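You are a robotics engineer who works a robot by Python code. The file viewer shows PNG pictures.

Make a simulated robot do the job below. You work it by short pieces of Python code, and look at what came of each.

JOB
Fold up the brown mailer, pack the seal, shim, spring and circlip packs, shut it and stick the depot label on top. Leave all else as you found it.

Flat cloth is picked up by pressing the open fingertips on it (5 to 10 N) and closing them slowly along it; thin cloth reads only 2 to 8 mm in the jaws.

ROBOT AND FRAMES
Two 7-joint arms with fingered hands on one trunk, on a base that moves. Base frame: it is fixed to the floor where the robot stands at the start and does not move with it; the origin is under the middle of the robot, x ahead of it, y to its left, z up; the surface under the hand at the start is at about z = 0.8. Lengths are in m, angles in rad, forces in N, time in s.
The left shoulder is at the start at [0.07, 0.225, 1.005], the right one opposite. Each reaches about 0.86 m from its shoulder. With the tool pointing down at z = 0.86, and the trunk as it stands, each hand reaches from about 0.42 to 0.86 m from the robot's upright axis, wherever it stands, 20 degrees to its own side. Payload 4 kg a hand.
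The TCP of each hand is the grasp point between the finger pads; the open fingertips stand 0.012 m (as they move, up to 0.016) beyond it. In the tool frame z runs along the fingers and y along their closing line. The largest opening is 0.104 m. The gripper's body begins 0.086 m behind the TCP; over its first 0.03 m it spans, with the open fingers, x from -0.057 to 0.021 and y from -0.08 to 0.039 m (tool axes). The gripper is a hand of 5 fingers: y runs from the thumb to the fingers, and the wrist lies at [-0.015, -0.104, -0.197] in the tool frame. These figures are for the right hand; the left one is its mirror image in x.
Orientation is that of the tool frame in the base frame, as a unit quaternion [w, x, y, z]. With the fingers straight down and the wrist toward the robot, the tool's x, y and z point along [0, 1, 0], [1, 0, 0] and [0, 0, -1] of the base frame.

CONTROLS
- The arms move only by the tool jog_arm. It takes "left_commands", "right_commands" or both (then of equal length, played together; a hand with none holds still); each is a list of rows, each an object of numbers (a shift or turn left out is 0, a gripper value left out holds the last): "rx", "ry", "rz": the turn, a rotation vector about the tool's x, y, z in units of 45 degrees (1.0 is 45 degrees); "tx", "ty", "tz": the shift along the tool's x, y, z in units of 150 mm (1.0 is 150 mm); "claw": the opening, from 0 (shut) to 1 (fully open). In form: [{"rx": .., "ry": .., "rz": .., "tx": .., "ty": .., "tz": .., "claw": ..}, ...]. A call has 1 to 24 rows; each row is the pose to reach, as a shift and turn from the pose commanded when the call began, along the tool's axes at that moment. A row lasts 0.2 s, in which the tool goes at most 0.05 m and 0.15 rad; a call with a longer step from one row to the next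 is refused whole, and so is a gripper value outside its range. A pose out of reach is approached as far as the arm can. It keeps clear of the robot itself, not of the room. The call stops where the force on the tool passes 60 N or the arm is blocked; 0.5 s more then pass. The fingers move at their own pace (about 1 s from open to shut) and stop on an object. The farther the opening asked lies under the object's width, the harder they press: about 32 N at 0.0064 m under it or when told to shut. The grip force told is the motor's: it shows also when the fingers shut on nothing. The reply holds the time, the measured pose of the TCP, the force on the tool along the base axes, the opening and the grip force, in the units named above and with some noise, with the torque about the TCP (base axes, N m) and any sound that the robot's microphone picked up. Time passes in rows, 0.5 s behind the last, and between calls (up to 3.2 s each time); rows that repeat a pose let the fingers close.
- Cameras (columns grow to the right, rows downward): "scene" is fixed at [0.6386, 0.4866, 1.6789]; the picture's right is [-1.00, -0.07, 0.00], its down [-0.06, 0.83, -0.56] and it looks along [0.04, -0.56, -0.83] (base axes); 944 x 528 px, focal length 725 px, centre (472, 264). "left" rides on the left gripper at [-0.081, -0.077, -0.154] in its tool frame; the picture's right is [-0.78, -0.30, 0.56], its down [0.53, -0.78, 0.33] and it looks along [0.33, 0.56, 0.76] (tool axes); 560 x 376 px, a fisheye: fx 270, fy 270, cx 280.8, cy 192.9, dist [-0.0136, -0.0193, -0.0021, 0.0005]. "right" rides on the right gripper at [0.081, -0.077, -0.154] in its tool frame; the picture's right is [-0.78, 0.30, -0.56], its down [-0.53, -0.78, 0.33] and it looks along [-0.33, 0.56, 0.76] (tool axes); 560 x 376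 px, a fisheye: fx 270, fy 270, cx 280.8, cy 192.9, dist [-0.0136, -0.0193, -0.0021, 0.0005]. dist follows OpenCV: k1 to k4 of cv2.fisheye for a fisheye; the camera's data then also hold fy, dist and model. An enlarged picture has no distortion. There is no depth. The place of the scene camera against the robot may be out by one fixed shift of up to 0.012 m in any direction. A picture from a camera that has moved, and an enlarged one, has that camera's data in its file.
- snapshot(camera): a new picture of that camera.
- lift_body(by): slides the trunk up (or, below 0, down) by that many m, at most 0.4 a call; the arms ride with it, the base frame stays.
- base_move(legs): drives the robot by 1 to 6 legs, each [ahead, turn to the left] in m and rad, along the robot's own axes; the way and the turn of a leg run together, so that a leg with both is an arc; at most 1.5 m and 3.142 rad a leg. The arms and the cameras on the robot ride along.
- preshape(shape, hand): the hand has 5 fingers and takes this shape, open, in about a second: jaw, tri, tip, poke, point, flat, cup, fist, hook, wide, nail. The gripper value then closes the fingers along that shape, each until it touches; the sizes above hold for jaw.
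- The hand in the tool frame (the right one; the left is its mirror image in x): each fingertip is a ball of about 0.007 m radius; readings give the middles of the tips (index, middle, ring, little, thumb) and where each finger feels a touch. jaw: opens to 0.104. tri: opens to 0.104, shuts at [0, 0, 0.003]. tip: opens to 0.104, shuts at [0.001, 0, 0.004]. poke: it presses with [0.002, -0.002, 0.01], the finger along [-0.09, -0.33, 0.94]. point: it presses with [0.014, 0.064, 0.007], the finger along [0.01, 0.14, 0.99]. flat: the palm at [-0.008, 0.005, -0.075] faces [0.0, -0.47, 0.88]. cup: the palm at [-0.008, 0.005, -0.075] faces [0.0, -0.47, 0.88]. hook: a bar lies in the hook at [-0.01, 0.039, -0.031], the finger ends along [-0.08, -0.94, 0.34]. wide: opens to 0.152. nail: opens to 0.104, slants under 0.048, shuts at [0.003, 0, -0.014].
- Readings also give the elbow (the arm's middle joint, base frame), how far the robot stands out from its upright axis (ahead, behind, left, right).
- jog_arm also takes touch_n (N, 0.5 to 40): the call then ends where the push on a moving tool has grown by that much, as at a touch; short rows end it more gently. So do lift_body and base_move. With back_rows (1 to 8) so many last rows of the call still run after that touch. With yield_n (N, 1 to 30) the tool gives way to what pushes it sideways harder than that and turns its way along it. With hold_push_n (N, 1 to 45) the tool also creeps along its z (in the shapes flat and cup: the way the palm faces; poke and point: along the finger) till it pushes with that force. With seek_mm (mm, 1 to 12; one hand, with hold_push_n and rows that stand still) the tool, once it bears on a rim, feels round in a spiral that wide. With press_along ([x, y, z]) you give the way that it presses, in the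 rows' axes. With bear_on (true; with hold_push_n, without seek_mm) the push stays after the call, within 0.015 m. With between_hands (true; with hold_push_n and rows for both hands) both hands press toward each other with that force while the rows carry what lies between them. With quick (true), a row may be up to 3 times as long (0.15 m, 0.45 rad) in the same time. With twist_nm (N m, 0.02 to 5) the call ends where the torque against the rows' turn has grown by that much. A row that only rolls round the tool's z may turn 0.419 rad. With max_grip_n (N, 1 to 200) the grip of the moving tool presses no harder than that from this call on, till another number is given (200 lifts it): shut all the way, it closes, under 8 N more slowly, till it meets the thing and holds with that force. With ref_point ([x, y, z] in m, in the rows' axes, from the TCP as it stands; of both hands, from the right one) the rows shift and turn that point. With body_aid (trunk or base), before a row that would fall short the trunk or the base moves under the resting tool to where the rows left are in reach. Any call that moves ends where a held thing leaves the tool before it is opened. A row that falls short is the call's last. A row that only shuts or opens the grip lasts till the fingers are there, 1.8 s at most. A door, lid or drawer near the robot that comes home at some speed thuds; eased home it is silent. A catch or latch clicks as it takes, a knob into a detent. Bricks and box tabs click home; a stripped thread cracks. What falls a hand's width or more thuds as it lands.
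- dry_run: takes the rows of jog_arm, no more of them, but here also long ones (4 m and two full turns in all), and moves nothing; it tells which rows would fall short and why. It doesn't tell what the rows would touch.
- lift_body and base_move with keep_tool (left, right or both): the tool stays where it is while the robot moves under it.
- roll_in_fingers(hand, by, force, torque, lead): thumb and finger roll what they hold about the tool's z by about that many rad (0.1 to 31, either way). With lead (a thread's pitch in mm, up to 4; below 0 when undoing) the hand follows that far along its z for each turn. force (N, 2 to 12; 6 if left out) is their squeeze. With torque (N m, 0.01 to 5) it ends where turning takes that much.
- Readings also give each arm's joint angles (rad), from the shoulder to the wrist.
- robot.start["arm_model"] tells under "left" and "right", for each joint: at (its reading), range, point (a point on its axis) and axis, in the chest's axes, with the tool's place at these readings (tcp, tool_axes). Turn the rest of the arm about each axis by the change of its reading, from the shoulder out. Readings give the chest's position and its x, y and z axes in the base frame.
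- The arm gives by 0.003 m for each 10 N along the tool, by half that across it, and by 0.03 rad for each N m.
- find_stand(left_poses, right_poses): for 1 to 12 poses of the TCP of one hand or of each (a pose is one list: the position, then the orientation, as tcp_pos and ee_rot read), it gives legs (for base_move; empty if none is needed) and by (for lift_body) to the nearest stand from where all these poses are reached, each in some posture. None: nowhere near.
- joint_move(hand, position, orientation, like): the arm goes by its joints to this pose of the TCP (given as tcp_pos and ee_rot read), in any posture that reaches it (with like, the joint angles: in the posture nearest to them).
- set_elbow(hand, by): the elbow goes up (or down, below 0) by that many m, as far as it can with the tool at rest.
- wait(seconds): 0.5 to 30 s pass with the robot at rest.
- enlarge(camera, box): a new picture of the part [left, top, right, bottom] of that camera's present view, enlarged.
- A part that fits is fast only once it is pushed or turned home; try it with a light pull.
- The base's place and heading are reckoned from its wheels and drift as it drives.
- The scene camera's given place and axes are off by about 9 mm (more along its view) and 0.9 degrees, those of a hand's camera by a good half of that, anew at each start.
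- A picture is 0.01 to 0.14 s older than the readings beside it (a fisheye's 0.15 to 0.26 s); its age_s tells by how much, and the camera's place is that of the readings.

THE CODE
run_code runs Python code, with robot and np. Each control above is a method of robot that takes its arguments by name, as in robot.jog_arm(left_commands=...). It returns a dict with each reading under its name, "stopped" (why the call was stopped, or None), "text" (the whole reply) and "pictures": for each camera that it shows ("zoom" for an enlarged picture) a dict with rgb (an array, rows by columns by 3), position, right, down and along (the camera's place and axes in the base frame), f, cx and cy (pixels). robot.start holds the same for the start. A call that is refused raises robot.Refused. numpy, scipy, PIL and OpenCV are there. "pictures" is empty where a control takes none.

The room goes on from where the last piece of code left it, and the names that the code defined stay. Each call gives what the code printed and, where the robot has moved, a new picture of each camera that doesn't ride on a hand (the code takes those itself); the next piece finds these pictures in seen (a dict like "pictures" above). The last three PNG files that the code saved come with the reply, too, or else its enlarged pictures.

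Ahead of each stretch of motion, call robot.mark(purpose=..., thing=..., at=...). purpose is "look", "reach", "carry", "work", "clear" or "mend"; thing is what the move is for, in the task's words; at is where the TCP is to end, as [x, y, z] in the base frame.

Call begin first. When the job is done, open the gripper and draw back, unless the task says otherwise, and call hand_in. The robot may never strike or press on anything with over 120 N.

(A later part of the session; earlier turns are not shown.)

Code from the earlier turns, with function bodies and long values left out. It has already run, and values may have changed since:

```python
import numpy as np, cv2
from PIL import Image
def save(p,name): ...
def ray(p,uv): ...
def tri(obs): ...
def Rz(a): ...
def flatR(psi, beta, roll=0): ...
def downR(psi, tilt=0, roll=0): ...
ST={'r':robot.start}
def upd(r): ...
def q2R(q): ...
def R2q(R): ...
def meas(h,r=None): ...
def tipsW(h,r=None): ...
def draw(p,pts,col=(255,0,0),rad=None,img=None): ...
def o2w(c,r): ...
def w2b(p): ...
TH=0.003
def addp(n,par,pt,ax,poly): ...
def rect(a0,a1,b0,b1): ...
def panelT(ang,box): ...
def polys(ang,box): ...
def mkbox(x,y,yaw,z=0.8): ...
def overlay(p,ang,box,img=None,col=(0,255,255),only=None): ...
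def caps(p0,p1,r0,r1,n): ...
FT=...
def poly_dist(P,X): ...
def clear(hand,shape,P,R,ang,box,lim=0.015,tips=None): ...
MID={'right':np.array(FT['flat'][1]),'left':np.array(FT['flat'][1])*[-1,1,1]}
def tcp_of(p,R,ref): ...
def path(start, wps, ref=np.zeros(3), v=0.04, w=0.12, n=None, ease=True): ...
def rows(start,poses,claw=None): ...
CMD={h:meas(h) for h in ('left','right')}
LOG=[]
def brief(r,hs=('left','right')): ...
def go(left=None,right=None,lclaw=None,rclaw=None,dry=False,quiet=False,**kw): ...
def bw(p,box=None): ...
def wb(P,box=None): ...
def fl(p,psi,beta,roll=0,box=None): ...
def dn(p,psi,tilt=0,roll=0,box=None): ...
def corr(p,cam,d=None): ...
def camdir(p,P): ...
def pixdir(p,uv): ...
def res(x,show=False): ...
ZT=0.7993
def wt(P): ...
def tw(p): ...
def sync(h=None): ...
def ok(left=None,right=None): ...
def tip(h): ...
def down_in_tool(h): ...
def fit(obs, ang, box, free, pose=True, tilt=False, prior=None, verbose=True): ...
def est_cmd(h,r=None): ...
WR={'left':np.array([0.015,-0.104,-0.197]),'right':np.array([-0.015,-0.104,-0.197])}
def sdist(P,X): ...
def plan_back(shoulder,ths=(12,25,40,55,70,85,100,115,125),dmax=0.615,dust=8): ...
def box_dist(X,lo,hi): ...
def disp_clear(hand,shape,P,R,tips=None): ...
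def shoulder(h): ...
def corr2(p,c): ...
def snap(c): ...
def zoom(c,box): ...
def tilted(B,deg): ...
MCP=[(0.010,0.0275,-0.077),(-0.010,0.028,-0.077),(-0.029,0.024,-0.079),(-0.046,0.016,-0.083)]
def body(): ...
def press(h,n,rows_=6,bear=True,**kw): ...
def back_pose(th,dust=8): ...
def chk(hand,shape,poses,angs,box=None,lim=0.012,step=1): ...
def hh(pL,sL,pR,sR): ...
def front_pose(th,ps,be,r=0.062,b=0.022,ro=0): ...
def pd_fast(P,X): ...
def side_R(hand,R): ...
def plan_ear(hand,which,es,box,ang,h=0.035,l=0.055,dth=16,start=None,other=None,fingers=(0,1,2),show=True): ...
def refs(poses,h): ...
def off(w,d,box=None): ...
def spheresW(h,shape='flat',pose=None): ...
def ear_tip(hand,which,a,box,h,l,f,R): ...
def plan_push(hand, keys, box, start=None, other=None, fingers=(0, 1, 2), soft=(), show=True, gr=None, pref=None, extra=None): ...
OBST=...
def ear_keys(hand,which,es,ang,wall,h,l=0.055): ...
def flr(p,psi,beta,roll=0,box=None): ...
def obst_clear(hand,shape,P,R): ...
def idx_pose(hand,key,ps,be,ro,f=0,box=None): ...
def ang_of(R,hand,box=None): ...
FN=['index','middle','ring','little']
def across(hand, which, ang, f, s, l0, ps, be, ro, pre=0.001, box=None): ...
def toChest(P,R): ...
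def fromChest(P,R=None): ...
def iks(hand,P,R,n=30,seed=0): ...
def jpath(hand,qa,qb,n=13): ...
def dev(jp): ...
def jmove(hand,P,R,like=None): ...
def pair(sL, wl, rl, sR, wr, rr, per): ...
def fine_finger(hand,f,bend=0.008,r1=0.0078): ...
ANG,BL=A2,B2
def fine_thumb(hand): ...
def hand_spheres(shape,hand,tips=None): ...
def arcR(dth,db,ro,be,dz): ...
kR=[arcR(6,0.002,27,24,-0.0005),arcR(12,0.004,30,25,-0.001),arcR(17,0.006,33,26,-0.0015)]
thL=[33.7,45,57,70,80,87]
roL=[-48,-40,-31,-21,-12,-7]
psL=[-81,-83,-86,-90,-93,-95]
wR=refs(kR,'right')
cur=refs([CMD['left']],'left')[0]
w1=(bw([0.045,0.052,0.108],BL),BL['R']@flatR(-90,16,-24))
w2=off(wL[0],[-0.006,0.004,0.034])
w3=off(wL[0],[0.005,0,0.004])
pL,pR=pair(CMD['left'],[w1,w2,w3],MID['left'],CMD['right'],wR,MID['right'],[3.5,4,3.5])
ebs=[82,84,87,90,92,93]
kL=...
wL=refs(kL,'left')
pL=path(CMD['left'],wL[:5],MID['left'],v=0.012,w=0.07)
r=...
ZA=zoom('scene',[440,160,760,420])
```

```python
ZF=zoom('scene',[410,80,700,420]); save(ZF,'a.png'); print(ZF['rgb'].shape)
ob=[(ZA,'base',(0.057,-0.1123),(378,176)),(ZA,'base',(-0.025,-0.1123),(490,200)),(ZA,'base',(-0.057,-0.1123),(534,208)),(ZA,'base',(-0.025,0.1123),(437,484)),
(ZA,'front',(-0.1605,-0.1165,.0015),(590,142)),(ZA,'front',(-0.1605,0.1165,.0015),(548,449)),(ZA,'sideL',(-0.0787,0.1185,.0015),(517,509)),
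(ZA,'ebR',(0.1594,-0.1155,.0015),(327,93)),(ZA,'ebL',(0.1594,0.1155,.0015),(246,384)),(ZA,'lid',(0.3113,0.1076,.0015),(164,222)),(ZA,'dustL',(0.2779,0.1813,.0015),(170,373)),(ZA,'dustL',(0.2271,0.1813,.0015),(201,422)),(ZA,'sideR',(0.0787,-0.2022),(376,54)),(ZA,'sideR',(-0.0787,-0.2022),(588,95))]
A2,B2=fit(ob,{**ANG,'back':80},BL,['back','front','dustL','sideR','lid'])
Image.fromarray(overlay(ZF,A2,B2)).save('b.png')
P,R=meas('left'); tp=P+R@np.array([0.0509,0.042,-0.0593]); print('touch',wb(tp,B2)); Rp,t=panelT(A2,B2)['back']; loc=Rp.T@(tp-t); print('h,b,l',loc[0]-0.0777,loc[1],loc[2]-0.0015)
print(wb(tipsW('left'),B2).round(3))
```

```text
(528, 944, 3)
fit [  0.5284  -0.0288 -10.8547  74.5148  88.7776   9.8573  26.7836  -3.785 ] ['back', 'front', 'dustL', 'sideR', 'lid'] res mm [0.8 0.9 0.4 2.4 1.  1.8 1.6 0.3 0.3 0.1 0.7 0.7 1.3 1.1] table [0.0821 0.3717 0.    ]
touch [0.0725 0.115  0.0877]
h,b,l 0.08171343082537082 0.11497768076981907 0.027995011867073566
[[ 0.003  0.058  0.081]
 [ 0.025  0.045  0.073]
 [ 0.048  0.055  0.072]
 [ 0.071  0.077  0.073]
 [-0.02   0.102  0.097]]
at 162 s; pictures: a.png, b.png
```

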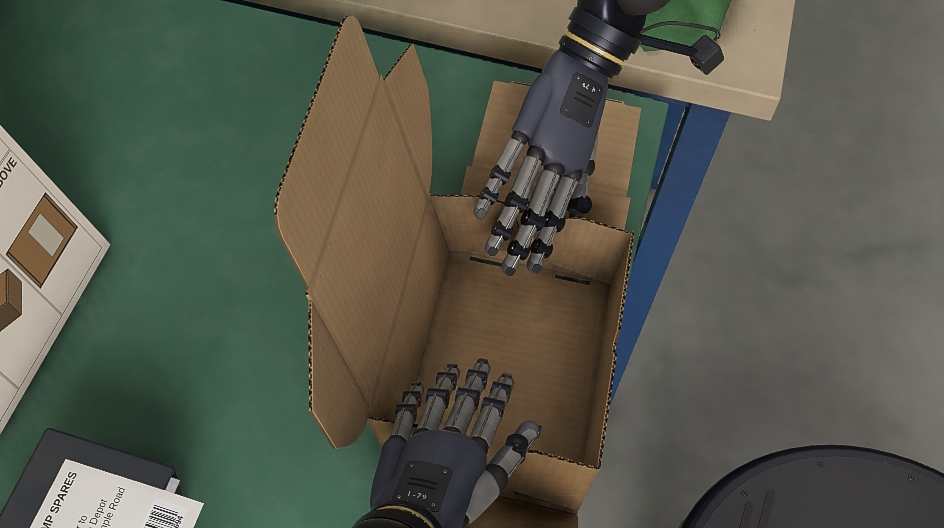

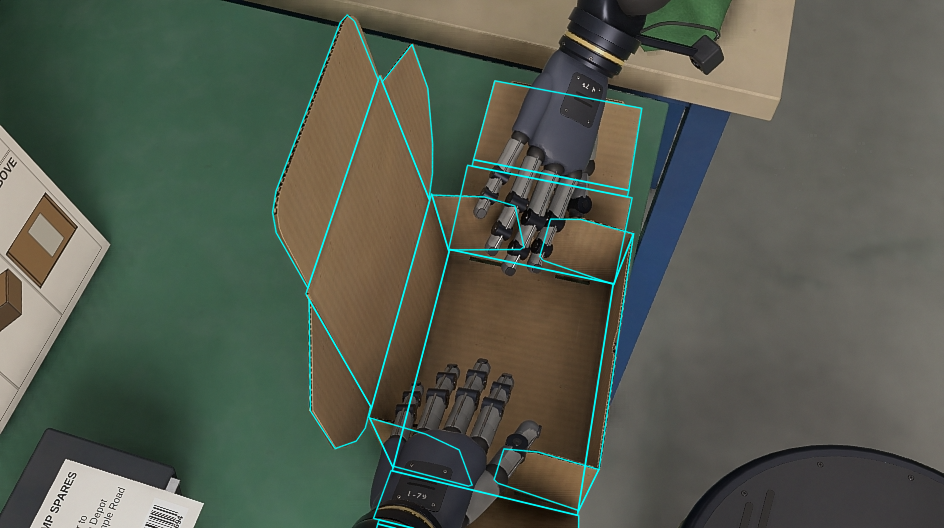

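```python
ANG,BL=A2,B2; ANG['ebL']=92
Pm,Rm=meas('left'); ax=np.array([0.0505,0.046,-0.0664]); c0=wb(CMD['left'][0]+CMD['left'][1]@ax,BL); cm=wb(Pm+Rm@ax,BL); print(c0,cm,ang_of(CMD['left'][1],'left'),ang_of(Rm,'left'))
def arcL(dth,db,ps,ro,dz):
    v=cm[[0,2]]-[0.0777,0.0015]; t=-np.radians(dth); v2=np.array([v[0]*np.cos(t)+v[1]*np.sin(t),-v[0]*np.sin(t)+v[1]*np.cos(t)])
    p=c0+[v2[0]-v[0],db,v2[1]-v[1]+dz]; R=BL['R']@flatR(ps,13,ro); return bw(p,BL)-R@ax,R
kL=[arcL(5,0,-96,-12,-0.001),arcL(10,0,-96,-11,-0.0015),arcL(15.5,0,-96,-9.5,-0.0015)]
for th,k_ in zip((79.5,84.5,90),kL): print(clear('left','flat',*k_,{**ANG,'back':th},BL,0.014),wb(k_[0]+k_[1]@fine_thumb('left')[0,:3],BL).round(3))
pL=path(CMD['left'],refs(kL,'left'),MID['left'],v=0.005); print(len(pL))
robot.mark(purpose='work',thing='back wall of the mailer',at=pL[-1][0].round(3).tolist())
if ok(left=pL): r=go(left=pL)
ZA=zoom('scene',[440,160,760,420]); save(ZA,'a.png'); save(zoom('left',[180,60,400,260]),'b.png')
print(wb(tipsW('left'),BL).round(3))
```

```text
[0.074  0.1132 0.0911] [0.0735 0.1129 0.0956] [-96.  13. -12.] [-95.  13. -11.]
{'ebL': 'little -4', 'efL': 'thumb 6', 'inL': 'wrist -1'} [-0.027  0.103  0.092]
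{'ebL': 'little -5', 'efL': 'thumb 1', 'inL': 'wrist -4'} [-0.035  0.104  0.088]
{'dustL': 'palm 14', 'ebL': 'little -5', 'efL': 'thumb -4', 'inL': 'wrist -7'} [-0.044  0.104  0.084]
8
t 164.6 stopped: None
  left tcp [0.5446 0.1153 0.8209] F [-0.3, 1.2, 5.3] T [-0.23, -0.23, -0.01] w 0.0959 gf 0.0 err [-0.3 -0.1  3.4] rot [-0.7 -0.6  0. ] q [ 0.89  1.08 -1.25  1.33 -0.82  1.18  1.6 ]
  > left_touch: [-, -, -, [0.0515, 0.0413, -0.0602], [-0.0361, 0.0495, -0.0445]]
  > right_touch: [[0.0158, 0.0588, -0.0499], -, -, -, [0.0392, 0.062, -0.0452]]
  > left joints allow a turn about the tool's z of: [5.061, -0.873]
[[-0.022  0.059  0.072]
 [-0.001  0.046  0.066]
 [ 0.023  0.056  0.065]
 [ 0.047  0.077  0.069]
 [-0.045  0.104  0.087]]
at 165 s; pictures: scene, a.png, b.png
```

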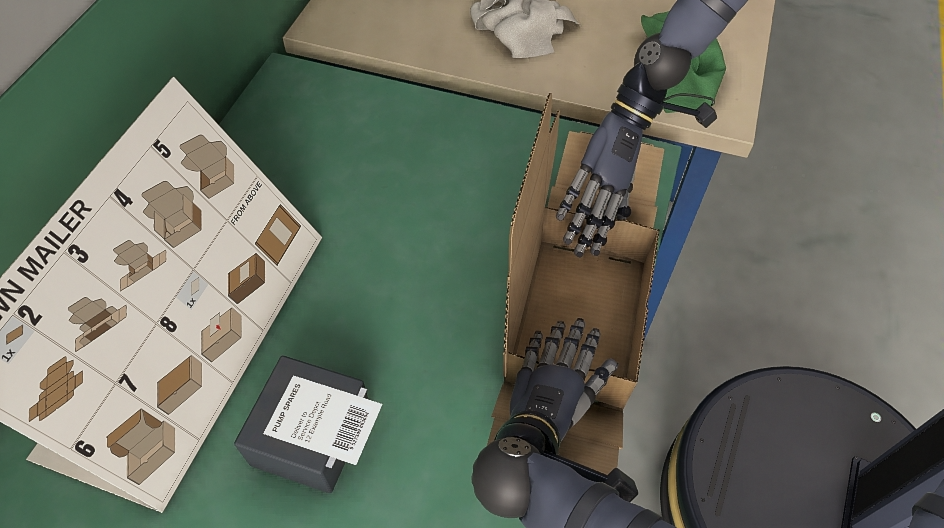

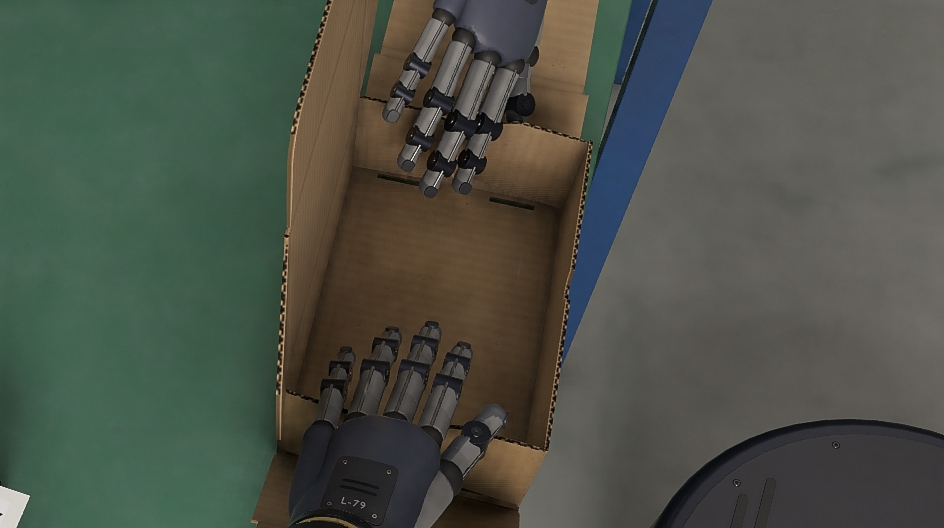

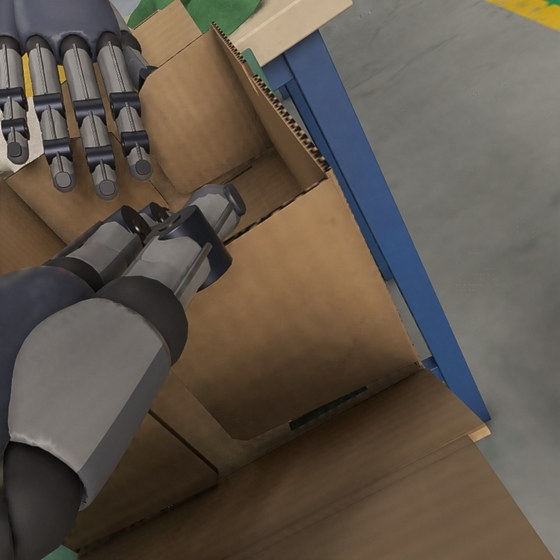

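```python
P,R=CMD['left']; mid=np.array([0.006,0.046,-0.053]); c0=P+R@mid; Rn=BL['R']@flatR(-96,13,-8.3); Pn=c0-Rn@mid
robot.mark(purpose='work',thing='hold the front and back walls by their ears',at=Pn.round(3).tolist())
r=go(left=[(Pn,Rn)]*6,hold_push_n=12,press_along=down_in_tool('left'),bear_on=True)
CMD['left']=(np.r_[Pn[:2],est_cmd('left')[0][2]],Rn)
F=np.array(r['left_force']);T=np.array(r['left_torque']); Pm,Rm=meas('left'); T2=T-np.cross(np.array([0,0,0.0815+ZT-Pm[2]]),F); print('CoP',wb(Pm+[-T2[1]/F[2],T2[0]/F[2],0],BL))
ZA=zoom('scene',[440,160,760,420]); save(ZA,'a.png'); save(zoom('left',[180,60,400,260]),'b.png')
```

```text
t 166.3 stopped: None
  left tcp [0.547 0.115 0.819] F [0.2, 0.4, 11.3] T [-0.36, -0.04, 0.04] w 0.0959 gf 0.1 err [0. 0. 0.] rot [0. 0. 0.] q [ 0.88  1.08 -1.24  1.33 -0.81  1.18  1.58]
  > left_mean force: [0.01, -0.48, 10.57]
  > left_still pressing with: 12
  > left_touch: [-, -, -, [0.0527, 0.0414, -0.0613], [-0.038, 0.0474, -0.0459]]
  > right_mean force: [1.77, -0.41, 3.28]
  > right_touch: [[0.0162, 0.0578, -0.047], -, -, -, [0.0403, 0.0608, -0.0453]]
  > left joints allow a turn about the tool's z of: [4.887, -0.873]
CoP [0.0013 0.1165 0.0197]
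at 166 s; pictures: scene, a.png, b.png
```

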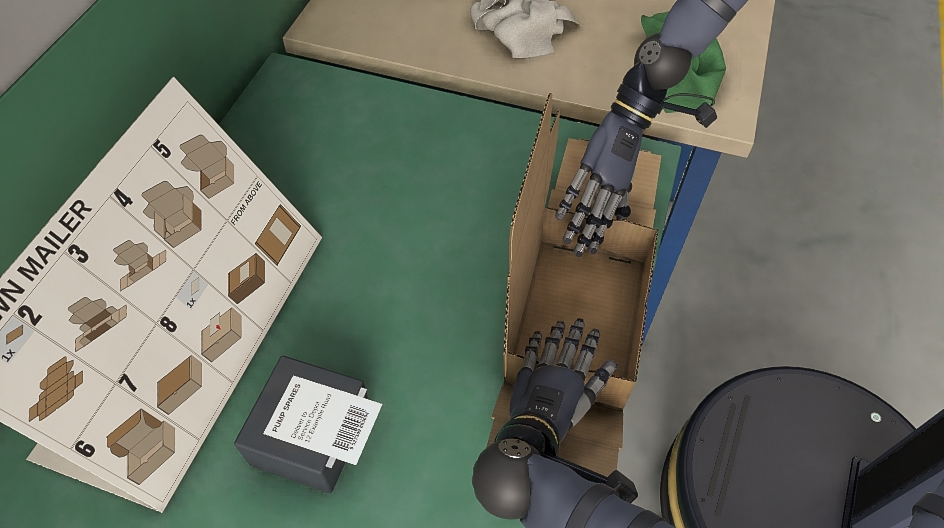

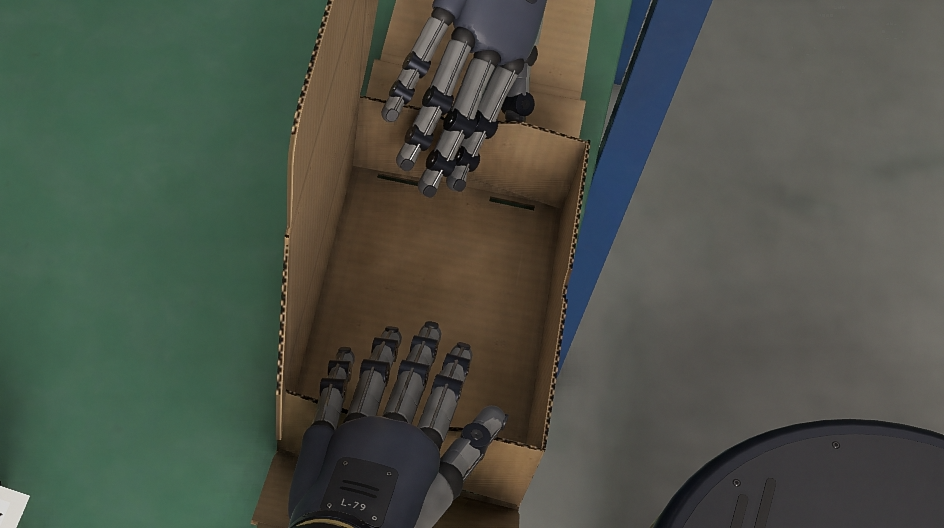

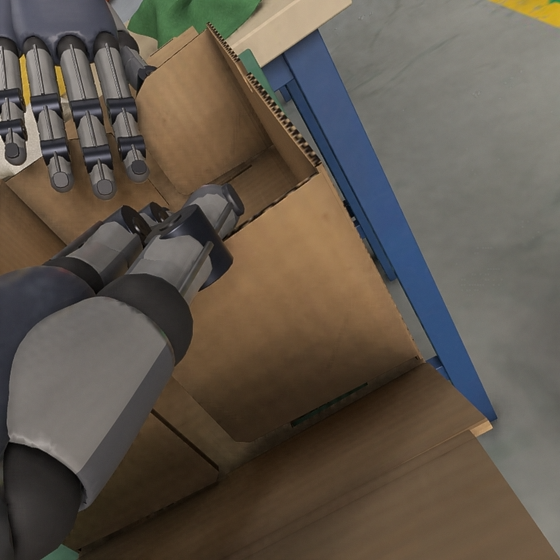

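```python
ANG.update(back=90,front=90.5,lid=-3.5,efR=81,sideR=30)
def jw(u,z,p,a=-0.008,hand='right',box=None,yaw=0):
    box=box or BL; s=-1 if hand=='right' else 1
    return bw([a,s*(0.1185-u),z],box),box['R']@downR(-s*90+yaw,90-p)
cur=refs([CMD['right']],'right')[0]
Pp,Rp_=jw(-0.185,0.125,52,a=-0.02)
w=[off(cur,[0,0.010,0.001]),off(cur,[-0.002,0.010,0.014]),(bw([0.0,-0.095,0.115],BL),BL['R']@side_R('right',flatR(-87,18,24))),(bw([-0.008,-0.16,0.165],BL),BL['R']@side_R('right',flatR(-89,3,10))),(Pp+Rp_@MID['right'],Rp_)]
print(wb(cur[0],BL),wb(w[-1][0],BL),ang_of(Rp_,'right'))
p1=path(CMD['right'],w[:2],MID['right'],v=0.007); p2=path(p1[-1],w[2:],MID['right'],v=0.04,w=0.12); print(len(p1),len(p2))
chk('right','flat',p2,{**ANG,'sideR':40},lim=0.02)
print([obst_clear('right','flat',*p)[3] for p in p2[::3]], ok(right=p1+p2))
FT['jaw']=[(0.006,0.059,0.003),(-0.011,0.059,0.004),(-0.028,0.06,0),(-0.043,0.057,-0.019),(0,-0.06,0.002)]
print(clear('right','jaw',Pp,Rp_,{**ANG,'sideR':40},BL,0.06))
```

```text
[ 0.0202 -0.0742  0.0556] [-0.0095 -0.2332  0.204 ] [-90. -10.   0.]
5 10
   0 {'efR': 'thumb -8'}
   1 {'efR': 'thumb 14'}
['cam 165', 'cam 141', 'wrist 116', 'wrist 100'] True
{'inR': 'middle 39'}
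at 166 s; pictures: scene
```

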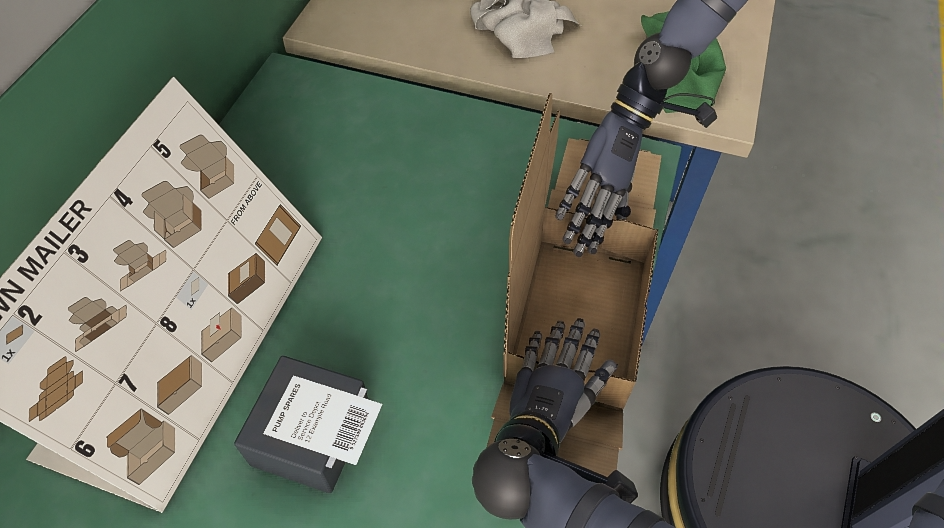

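```python
w[0]=off(cur,[0,0.012,0.001]); w[1]=off(cur,[-0.002,0.012,0.014])
p1=path(CMD['right'],w[:2],MID['right'],v=0.007); p2=path(p1[-1],w[2:],MID['right'],v=0.04,w=0.12)
robot.mark(purpose='reach',thing='right side wall of the mailer',at=Pp.round(3).tolist())
r=go(right=p1+p2)
r=upd(robot.preshape(shape='jaw',hand='right')); LOG.append(r); brief(r); print(r['right_fingertips'])
ZA=zoom('scene',[470,90,770,420]); save(ZA,'a.png'); save(snap('left'),'b.png'); save(snap('right'),'c.png')
```

```text
t 170.9 stopped: None
  right tcp [ 0.4532 -0.3234  0.9226] F [-0.2, 0.2, 0.3] T [0.01, -0.02, -0.03] w 0.0002 gf 0.0 err [ 1.6 -0.3 -1.7] rot [ 0.1  0.1 -0.1] q [ 1.52  0.68 -2.14  1.12  0.13  1.26  1.06]
  > left_still pressing with: 12
  > left_touch: [-, -, -, [0.0521, 0.04, -0.0615], [-0.0372, 0.0451, -0.0473]]
  > right joints allow a turn about the tool's z of: [4.712, -6.283]
t 171.8 stopped: None
  left tcp [0.5458 0.1133 0.8183] F [0.3, -2.2, 12.9] T [-0.25, -0.17, -0.07] w 0.0959 gf 0.0 err [-0.4 -1.8  2.6] rot [-0.8 -0.3 -0.1] q [ 0.87  1.07 -1.24  1.31 -0.82  1.18  1.57]
  right tcp [ 0.4533 -0.3238  0.9229] F [0.7, -0.8, -0.6] T [-0.02, 0.0, -0.01] w 0.0972 gf 0.0 err [ 1.7 -0.7 -1.4] rot [ 0.1  0.1 -0.1] q [ 1.52  0.68 -2.14  1.12  0.13  1.26  1.06]
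  > left_still pressing with: 12
  > left_touch: [-, -, -, [0.0521, 0.0403, -0.0615], [-0.037, 0.0438, -0.0468]]
[[0.006, 0.0593, 0.0014], [-0.0112, 0.062, 0.0036], [-0.0282, 0.0662, -0.0023], [-0.0435, 0.0593, -0.0205], [0.0091, -0.0517, 0.004]]
at 172 s; pictures: scene, a.png, b.png, c.png
```

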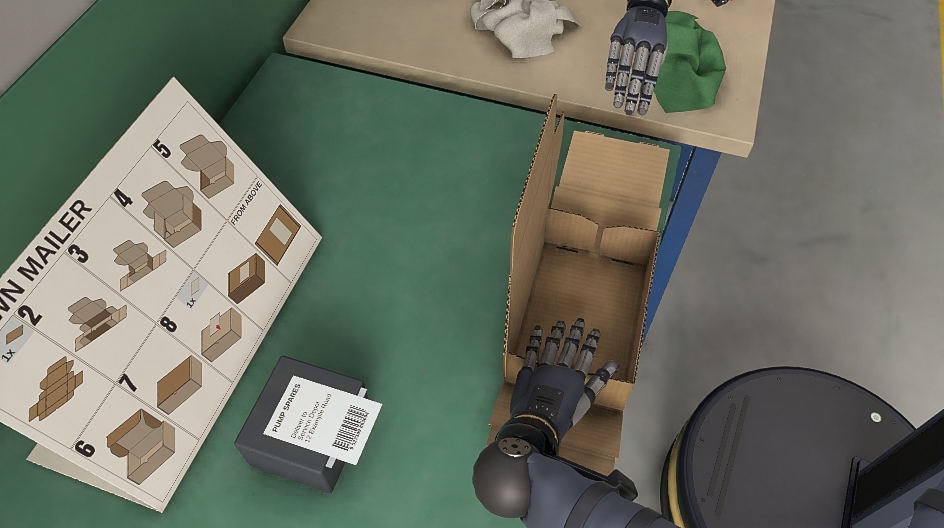

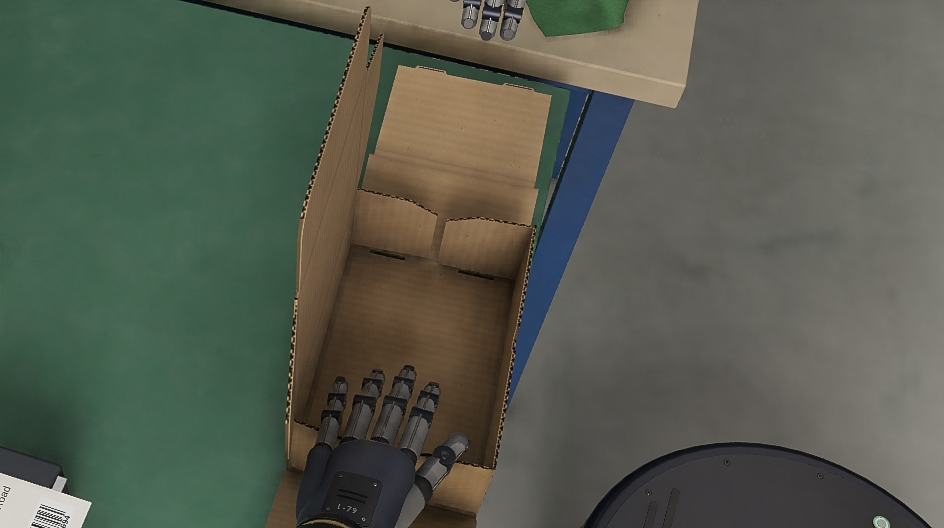

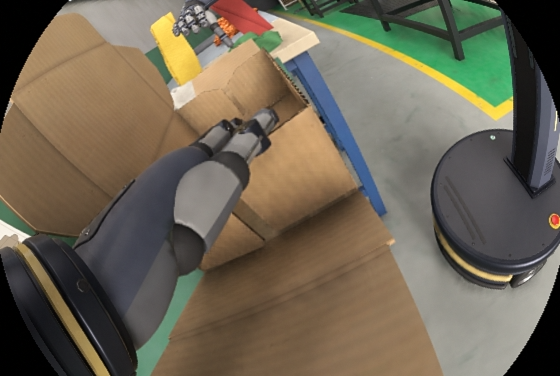

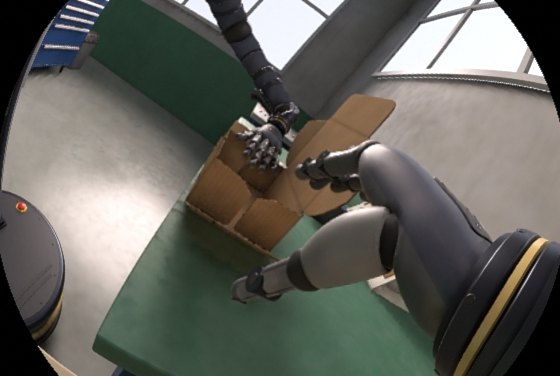

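```python
ZB=zoom('scene',[520,85,700,285]); save(ZB,'a.png'); ZC=zoom('right',[170,110,330,290]); save(ZC,'b.png'); ZD=zoom('right',[215,120,480,330]); save(ZD,'c.png')
```

```text
at 172 s; pictures: a.png, b.png, c.png
```

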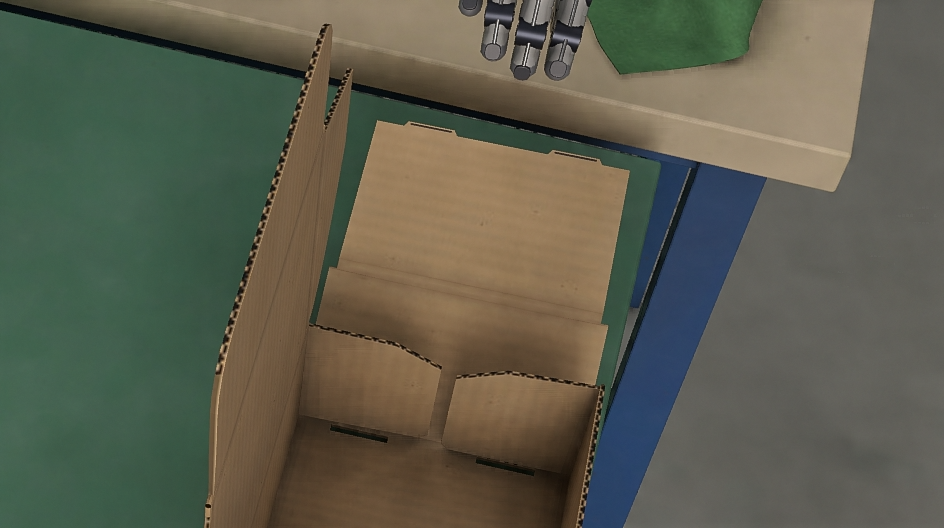

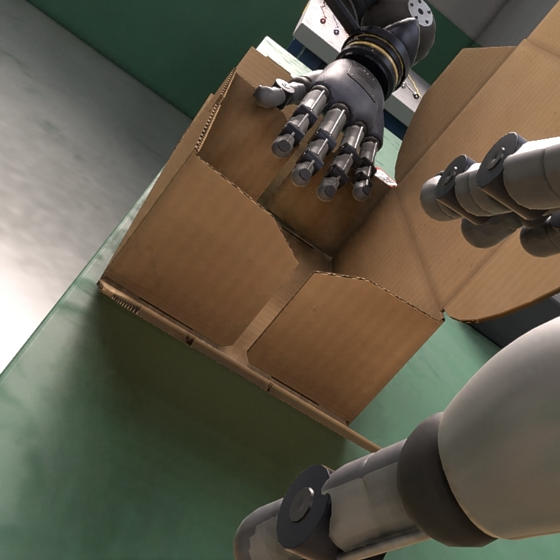

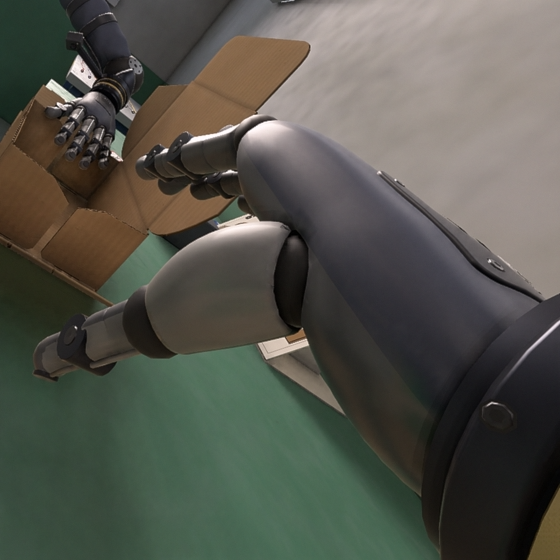

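```python
ob=[(ZB,'base',(0.057,-0.1123),(331,427)),(ZB,'base',(0.025,-0.1123),(388,439)),(ZB,'base',(-0.025,-0.1123),(476,460)),(ZB,'base',(-0.057,-0.1123),(534,472)),
(ZB,'front',(-0.1605,-0.1165,.0015),(601,387)),(ZA,'front',(-0.1605,0.1165,.0015),(496,467)),(ZB,'ebR',(0.1594,-0.1155,.0015),(310,324)),(ZA,'ebL',(0.1594,0.1155,.0015),(295,421)),
(ZB,'ebR',(0.1424,-0.1877,.0015),(440,367)),(ZB,'efR',(-0.1424,-0.1877,.0015),(457,377)),(ZB,'inR',(0.0707,-0.2893),(377,121)),(ZB,'inR',(-0.0707,-0.2893),(629,171)),(ZB,'sideR',(0.0787,-0.2022),(330,268)),(ZB,'sideR',(-0.0787,-0.2022),(607,326)),
(ZB,'dustR',(0.2779,-0.1813,.0015),(350,69)),(ZB,'lid',(0.3113,-0.1076,.0015),(326,124)),(ZB,'lid',(0.3113,0.1076,.0015),(207,505)),
(ZC,'inR',(-0.0707,-0.2893,.0015),(103,289)),(ZC,'inR',(0.0707,-0.2893,.0015),(378,449)),(ZC,'ebR',(0.1424,-0.1877,.0015),(314,271)),(ZC,'efR',(-0.1424,-0.1877,.0015),(297,263)),(ZC,'ebR',(0.1594,-0.1155,.0015),(441,320))]
ANG,BL=fit(ob,ANG,BL,['back','front','ebR','efR','sideR','inR','lid','dustR'])
Image.fromarray(overlay(ZB,ANG,BL)).save('a.png')
print(wb(polys(ANG,BL)['dustR'],BL).round(4))
```

```text
fit [  0.5242  -0.0273 -12.6171  88.784   92.7027  87.5051  88.6245  46.5642 -37.3015  -0.578   -2.1783] ['back', 'front', 'ebR', 'efR', 'sideR', 'inR', 'lid', 'dustR'] res mm [ 3.4  3.2  3.8  4.   1.9  4.   0.7  5.5  1.8  3.2 10.2 11.1  2.7  7.3  0.7  1.1  1.1  6.3 38.8  1.8  5.2  2.1] table [0.0776 0.3721 0.    ]
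[[ 0.0795 -0.1076  0.0871]
 [ 0.0807 -0.1315  0.0946]
 [ 0.082  -0.1524  0.111 ]
 [ 0.0843 -0.1812  0.1508]
 [ 0.0859 -0.1812  0.2015]
 [ 0.084  -0.1076  0.2285]]
at 172 s; pictures: a.png
```

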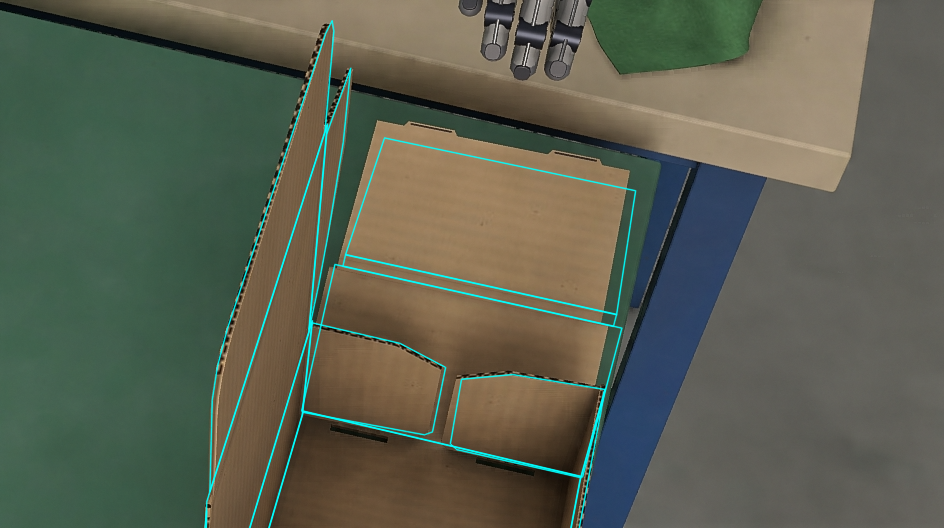

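```python
ob=[o for o in ob if not (o[0] is ZC and o[1]=='inR')]
ANG['inR']=0; ANG['sideR']=31
ANG,BL=fit(ob,ANG,BL,['back','front','ebR','efR','sideR','lid','dustR'])
Image.fromarray(overlay(ZB,ANG,BL)).save('a.png'); Image.fromarray(overlay(ZC,ANG,BL,only=['inR','sideR','ebR','efR'])).save('b.png')
print(wb(polys(ANG,BL)['dustR'],BL).round(4)); print(wb(ZC['position'],BL))
```

```text
fit [  0.5253  -0.028  -11.5698  90.2018  91.4472  87.9357  89.5604  29.678   -2.2708   0.2739] ['back', 'front', 'ebR', 'efR', 'sideR', 'lid', 'dustR'] res mm [0.2 0.2 0.9 0.6 1.5 1.2 1.3 2.6 1.1 1.1 0.4 0.6 1.  0.9 1.3 2.3 1.5 2.5 2.6 1.3] table [0.0788 0.3718 0.    ]
[[ 0.0775 -0.1076  0.0872]
 [ 0.0776 -0.1315  0.0946]
 [ 0.0781 -0.1524  0.1111]
 [ 0.0794 -0.1813  0.1509]
 [ 0.0813 -0.1813  0.2016]
 [ 0.0826 -0.1076  0.2285]]
[-0.0957 -0.4664  0.1926]
at 172 s; pictures: a.png, b.png
```

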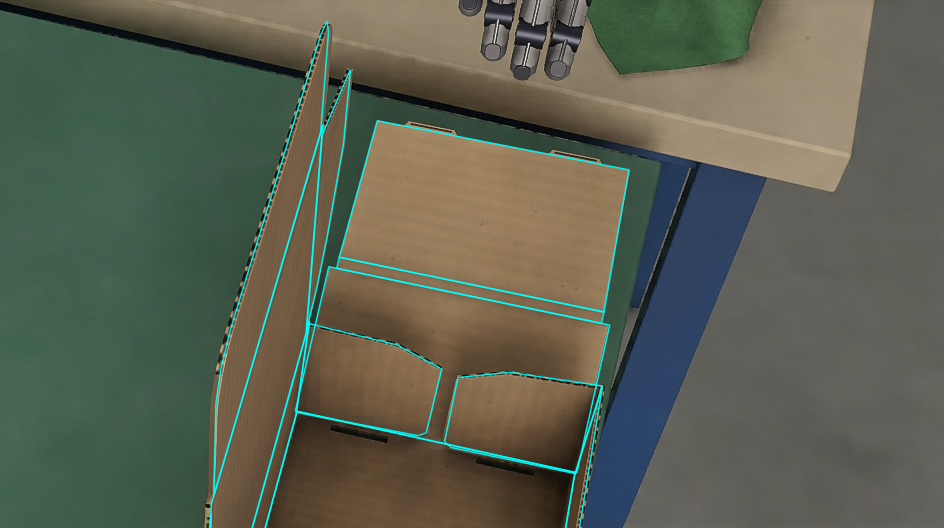

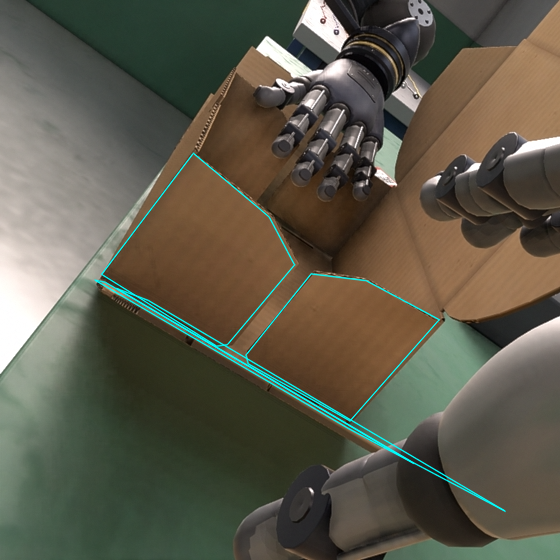

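```python
JO=np.array(FT['jaw']); JS=np.array([[0.006,0.007,0.004],[-0.011,0.007,0.004],[-0.027,0.008,0],[-0.042,0.01,-0.012],[0,-0.008,0.003]])
def jtips(w):
    s=np.clip(w/0.104,0,1); T=JS+(JO-JS)*s; T[:,2]+=0.003*np.sin(np.pi*s); return T
def jaw_spheres(hand,w,T=None):
    T=jtips(w) if T is None else T; S,N=body(); S=[np.array(s) for s in S]
    for f,n in enumerate(FN):
        m=np.array(MCP[f]); d=T[f]-m; nn=np.array([0,d[2],-d[1]]); nn/=np.linalg.norm(nn); mid=m+d*0.52+nn*0.009*np.linalg.norm(d)/0.086
        c=caps(T[f],mid,0.007,0.008,14)+caps(mid,m,0.008,0.009,10); S+=[np.array(s) for s in c]; N+=[n]*len(c)
    m=np.array([0.004,-0.044+(T[4][1]+0.06)*0.35,-0.043]); c=caps(T[4],m,0.0075,0.010,12)+caps(m,(0.006,-0.03,-0.09),0.012,0.017,6); S+=[np.array(s) for s in c]; N+=['thumb']*len(c); S=np.array(S)
    if hand=='left': S[:,0]*=-1
    return S,np.array(N)
def jclear(hand,w,P,R,ang,box=None,lim=0.012,T=None):
    box=box or BL; S,N=jaw_spheres(hand,w,T); X=S[:,:3]@R.T+P; out={}
    for n,Q in polys(ang,box).items():
        d=pd_fast(Q,X)-S[:,3]-TH/2; i=d.argmin()
        if d[i]<lim: out[n]='%s %.0f'%(N[i],d[i]*1000)
    d=box_dist(X,[0,-0.6,-0.09],[0.8,1.3,0])-S[:,3]
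    if d.min()<lim: out['table']='%s %.0f'%(N[d.argmin()],d.min()*1000)
    for k,(lo,hi) in enumerate(OBST):
        d=box_dist(X,lo,hi)-S[:,3]
        if d.min()<lim+0.015: out['ob%d'%k]='%s %.0f'%(N[d.argmin()],d.min()*1000)
    return out
def sang(hand,fs,phi=0):
    k='L' if hand=='left' else 'R'; return {**ANG,'side'+k:fs,'strip'+k:phi/2,'in'+k:phi/2}
def jpush(hand,fs,phi,r,p,w,pre=0.0,a=-0.008):
    # middle fingertip r from the strip on the inner wall's outer face; backed off until the fingers just touch
    k='L' if hand=='left' else 'R'; s=1 if hand=='left' else -1; A_=sang(hand,fs,phi); Rp,t=panelT(A_,BL)['in'+k]; Q=polys(A_,BL)['in'+k]
    R=jw(0,0,p,hand=hand)[1]; S,N=jaw_spheres(hand,w); S=S[np.isin(N,FN)]; ft=jtips(w)[1]*[-s,1,1]; lo,hi=0.005,0.04
    for _ in range(18):
        d=(lo+hi)/2; P=Rp@np.array([a+0.011,s*(0.2087+r),0.0015-d])+t-R@ft
        if (pd_fast(Q,S[:,:3]@R.T+P)-S[:,3]-TH/2).min()>-pre: hi=d
        else: lo=d
    return P,R
def uz(P,hand='right'): q=wb(P,BL); return np.array([0.1185-abs(q[1]) if np.sign(q[1])==(1 if hand=='left' else -1) else 0.1185+abs(q[1]),q[2],q[0]]).round(4)
W0=0.062
K1=[(29,0.069,55),(40,0.067,54),(55,0.065,53),(70,0.063,52),(82,0.061,51),(90.5,0.060,50)]
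k1=[jpush('right',fs,0,r_,p,W0) for fs,r_,p in K1]
for (fs,r_,p),k_ in zip(K1,k1): print(fs,uz(k_[0]),jclear('right',W0,*k_,sang('right',fs),lim=0.02),'%.3f'%np.linalg.norm(k_[0]+k_[1]@WR['right']-shoulder('right')))
u0=uz(k1[0][0]); print(uz(CMD['right'][0]))
ap=[jw(u0[0]-0.03,u0[1]+0.04,54),jw(u0[0]-0.022,u0[1]+0.006,55),jw(u0[0]-0.006,u0[1]-0.002,55)]
pa=path(CMD['right'],ap,v=0.018); pb_=path(pa[-1],k1,v=0.022); print(len(pa),len(pb_))
for i,p in enumerate(pa): print(i,uz(p[0]),jclear('right',W0 if i>1 else 0.1,*p,sang('right',29),lim=0.02))
print(ok(right=pa+pb_))
```

```text
29 [-0.1829  0.0471 -0.008 ] {'inR': 'middle 0', 'table': 'thumb 13', 'ob3': 'wrist 30'} 0.587
40 [-0.1643  0.0749 -0.008 ] {'inR': 'middle 0'} 0.572
55 [-0.1316  0.1056 -0.008 ] {'inR': 'middle -0'} 0.553
70 [-0.0946  0.1245 -0.008 ] {'inR': 'middle 0'} 0.539
82 [-0.0633  0.1314 -0.008 ] {'inR': 'middle 0'} 0.533
90.5 [-0.0407  0.1326 -0.008 ] {'inR': 'middle 0'} 0.532
[-0.1854  0.125  -0.013 ]
8 11
0 [-0.1907  0.1212 -0.0121] {}
1 [-0.2027  0.1103 -0.01  ] {}
2 [-0.2107  0.0978 -0.0084] {}
3 [-0.2128  0.0844 -0.008 ] {}
4 [-0.2104  0.0681 -0.008 ] {'inR': 'middle 18'}
5 [-0.2055  0.0541 -0.008 ] {'inR': 'ring 16', 'table': 'thumb 20'}
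6 [-0.1948  0.0468 -0.008 ] {'inR': 'middle 11', 'table': 'thumb 13', 'ob3': 'wrist 30'}
7 [-0.1889  0.0451 -0.008 ] {'inR': 'middle 6', 'table': 'thumb 11', 'ob3': 'wrist 28'}
True
at 172 s; pictures: scene
```

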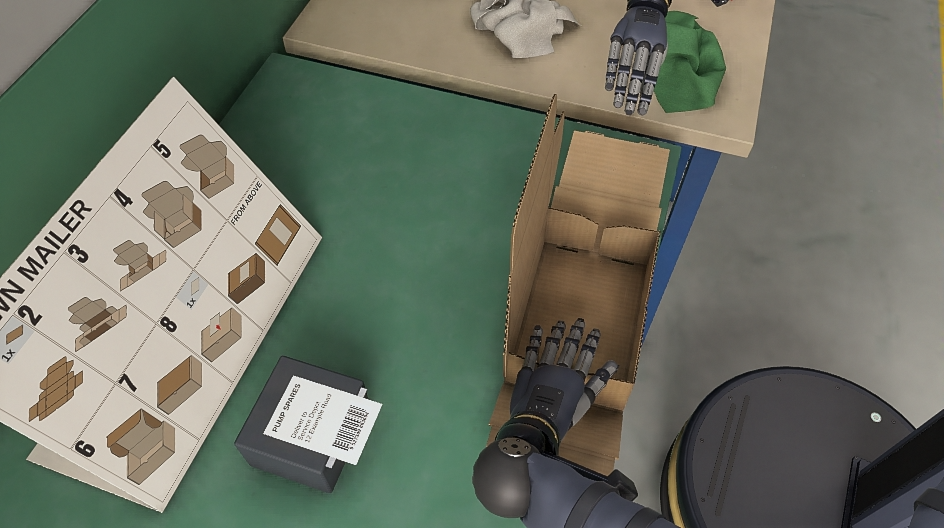

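```python
robot.mark(purpose='reach',thing='right side wall of the mailer',at=pa[-1][0].round(3).tolist())
r=go(right=pa,rclaw=W0/0.104); print(r['right_fingertips'],jtips(W0).round(4))
print([uz(p) for p in tipsW('right')])
pic=snap('right'); save(zoom('right',[150,90,420,330]),'a.png'); save(zoom('scene',[540,40,760,260]),'b.png')
```

```text
t 174.0 stopped: None
  right tcp [ 0.4565 -0.327   0.843 ] F [-0.3, -0.3, 0.0] T [0.04, -0.02, -0.04] w 0.0618 gf 0.1 err [ 0.7  0.5 -1.4] rot [ 0.3 -0.1  0.2] q [ 1.35  0.58 -2.12  0.92  0.11  1.28  0.97]
  > left_still pressing with: 12
  > left_touch: [-, -, -, [0.0526, 0.0407, -0.0624], [-0.0375, 0.0441, -0.0465]]
  > right joints allow a turn about the tool's z of: [4.712, -6.283]
[[0.0062, 0.0384, 0.0034], [-0.011, 0.0393, 0.0028], [-0.0282, 0.0391, 0.0001], [-0.0419, 0.0414, -0.0116], [0.0005, -0.0394, 0.0031]] [[ 0.006   0.038   0.0063]
 [-0.011   0.038   0.0069]
 [-0.0276  0.039   0.0029]
 [-0.0426  0.038  -0.0133]
 [ 0.     -0.039   0.0053]]
[array([-0.155 ,  0.0631, -0.0138]), array([-0.1545,  0.0641,  0.0034]), array([-0.1562,  0.0662,  0.0206]), array([-0.161 ,  0.0771,  0.0343]), array([-0.2186,  0.0184, -0.0078])]
at 174 s; pictures: scene, a.png, b.png
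```

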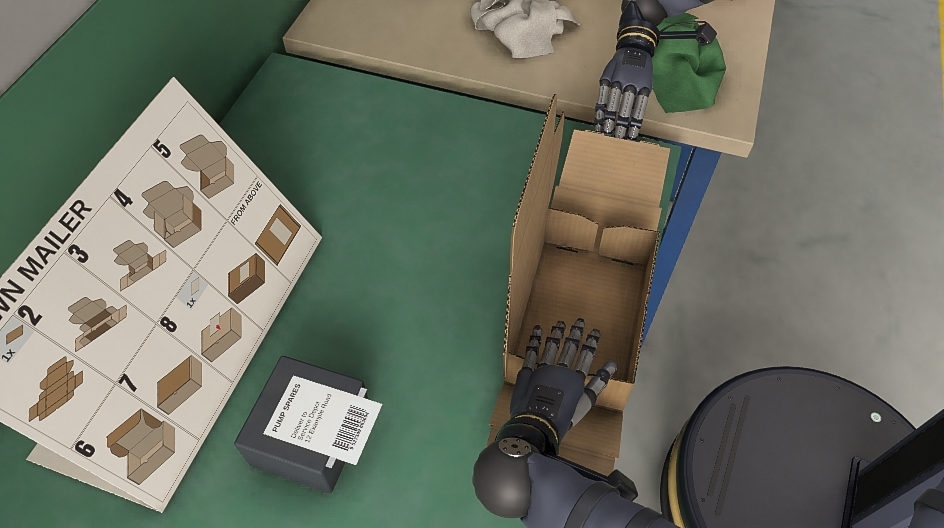

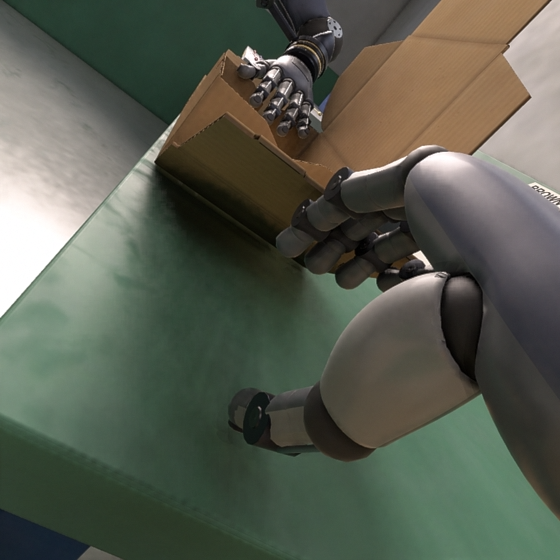

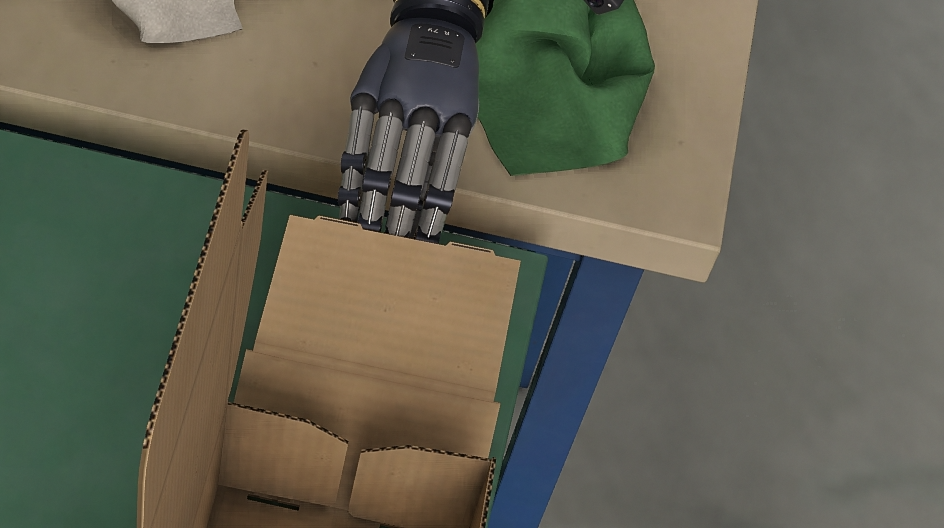

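```python
ZJ=zoom('right',[270,150,370,250]); save(ZJ,'a.png')
P,R=meas('right')
def onx(p,uv,x,P,R):
    o,d=ray(p,uv); o=R.T@(o-P); d=R.T@d; return o+d*(x-o[0])/d[0]
S,N=jaw_spheres('right',W0,np.array(ST['r']['right_fingertips'])); S=S[N=='index'][[0,6,13,23]]
Image.fromarray(draw(ZJ,S[:,:3]@R.T+P,rad=0.007)).save('b.png'); print(S)
```

```text
[[ 0.0062  0.0384  0.0034  0.007 ]
 [ 0.007   0.0399 -0.0149  0.0075]
 [ 0.008   0.0416 -0.0363  0.008 ]
 [ 0.01    0.0275 -0.077   0.009 ]]
at 174 s; pictures: a.png, b.png
```

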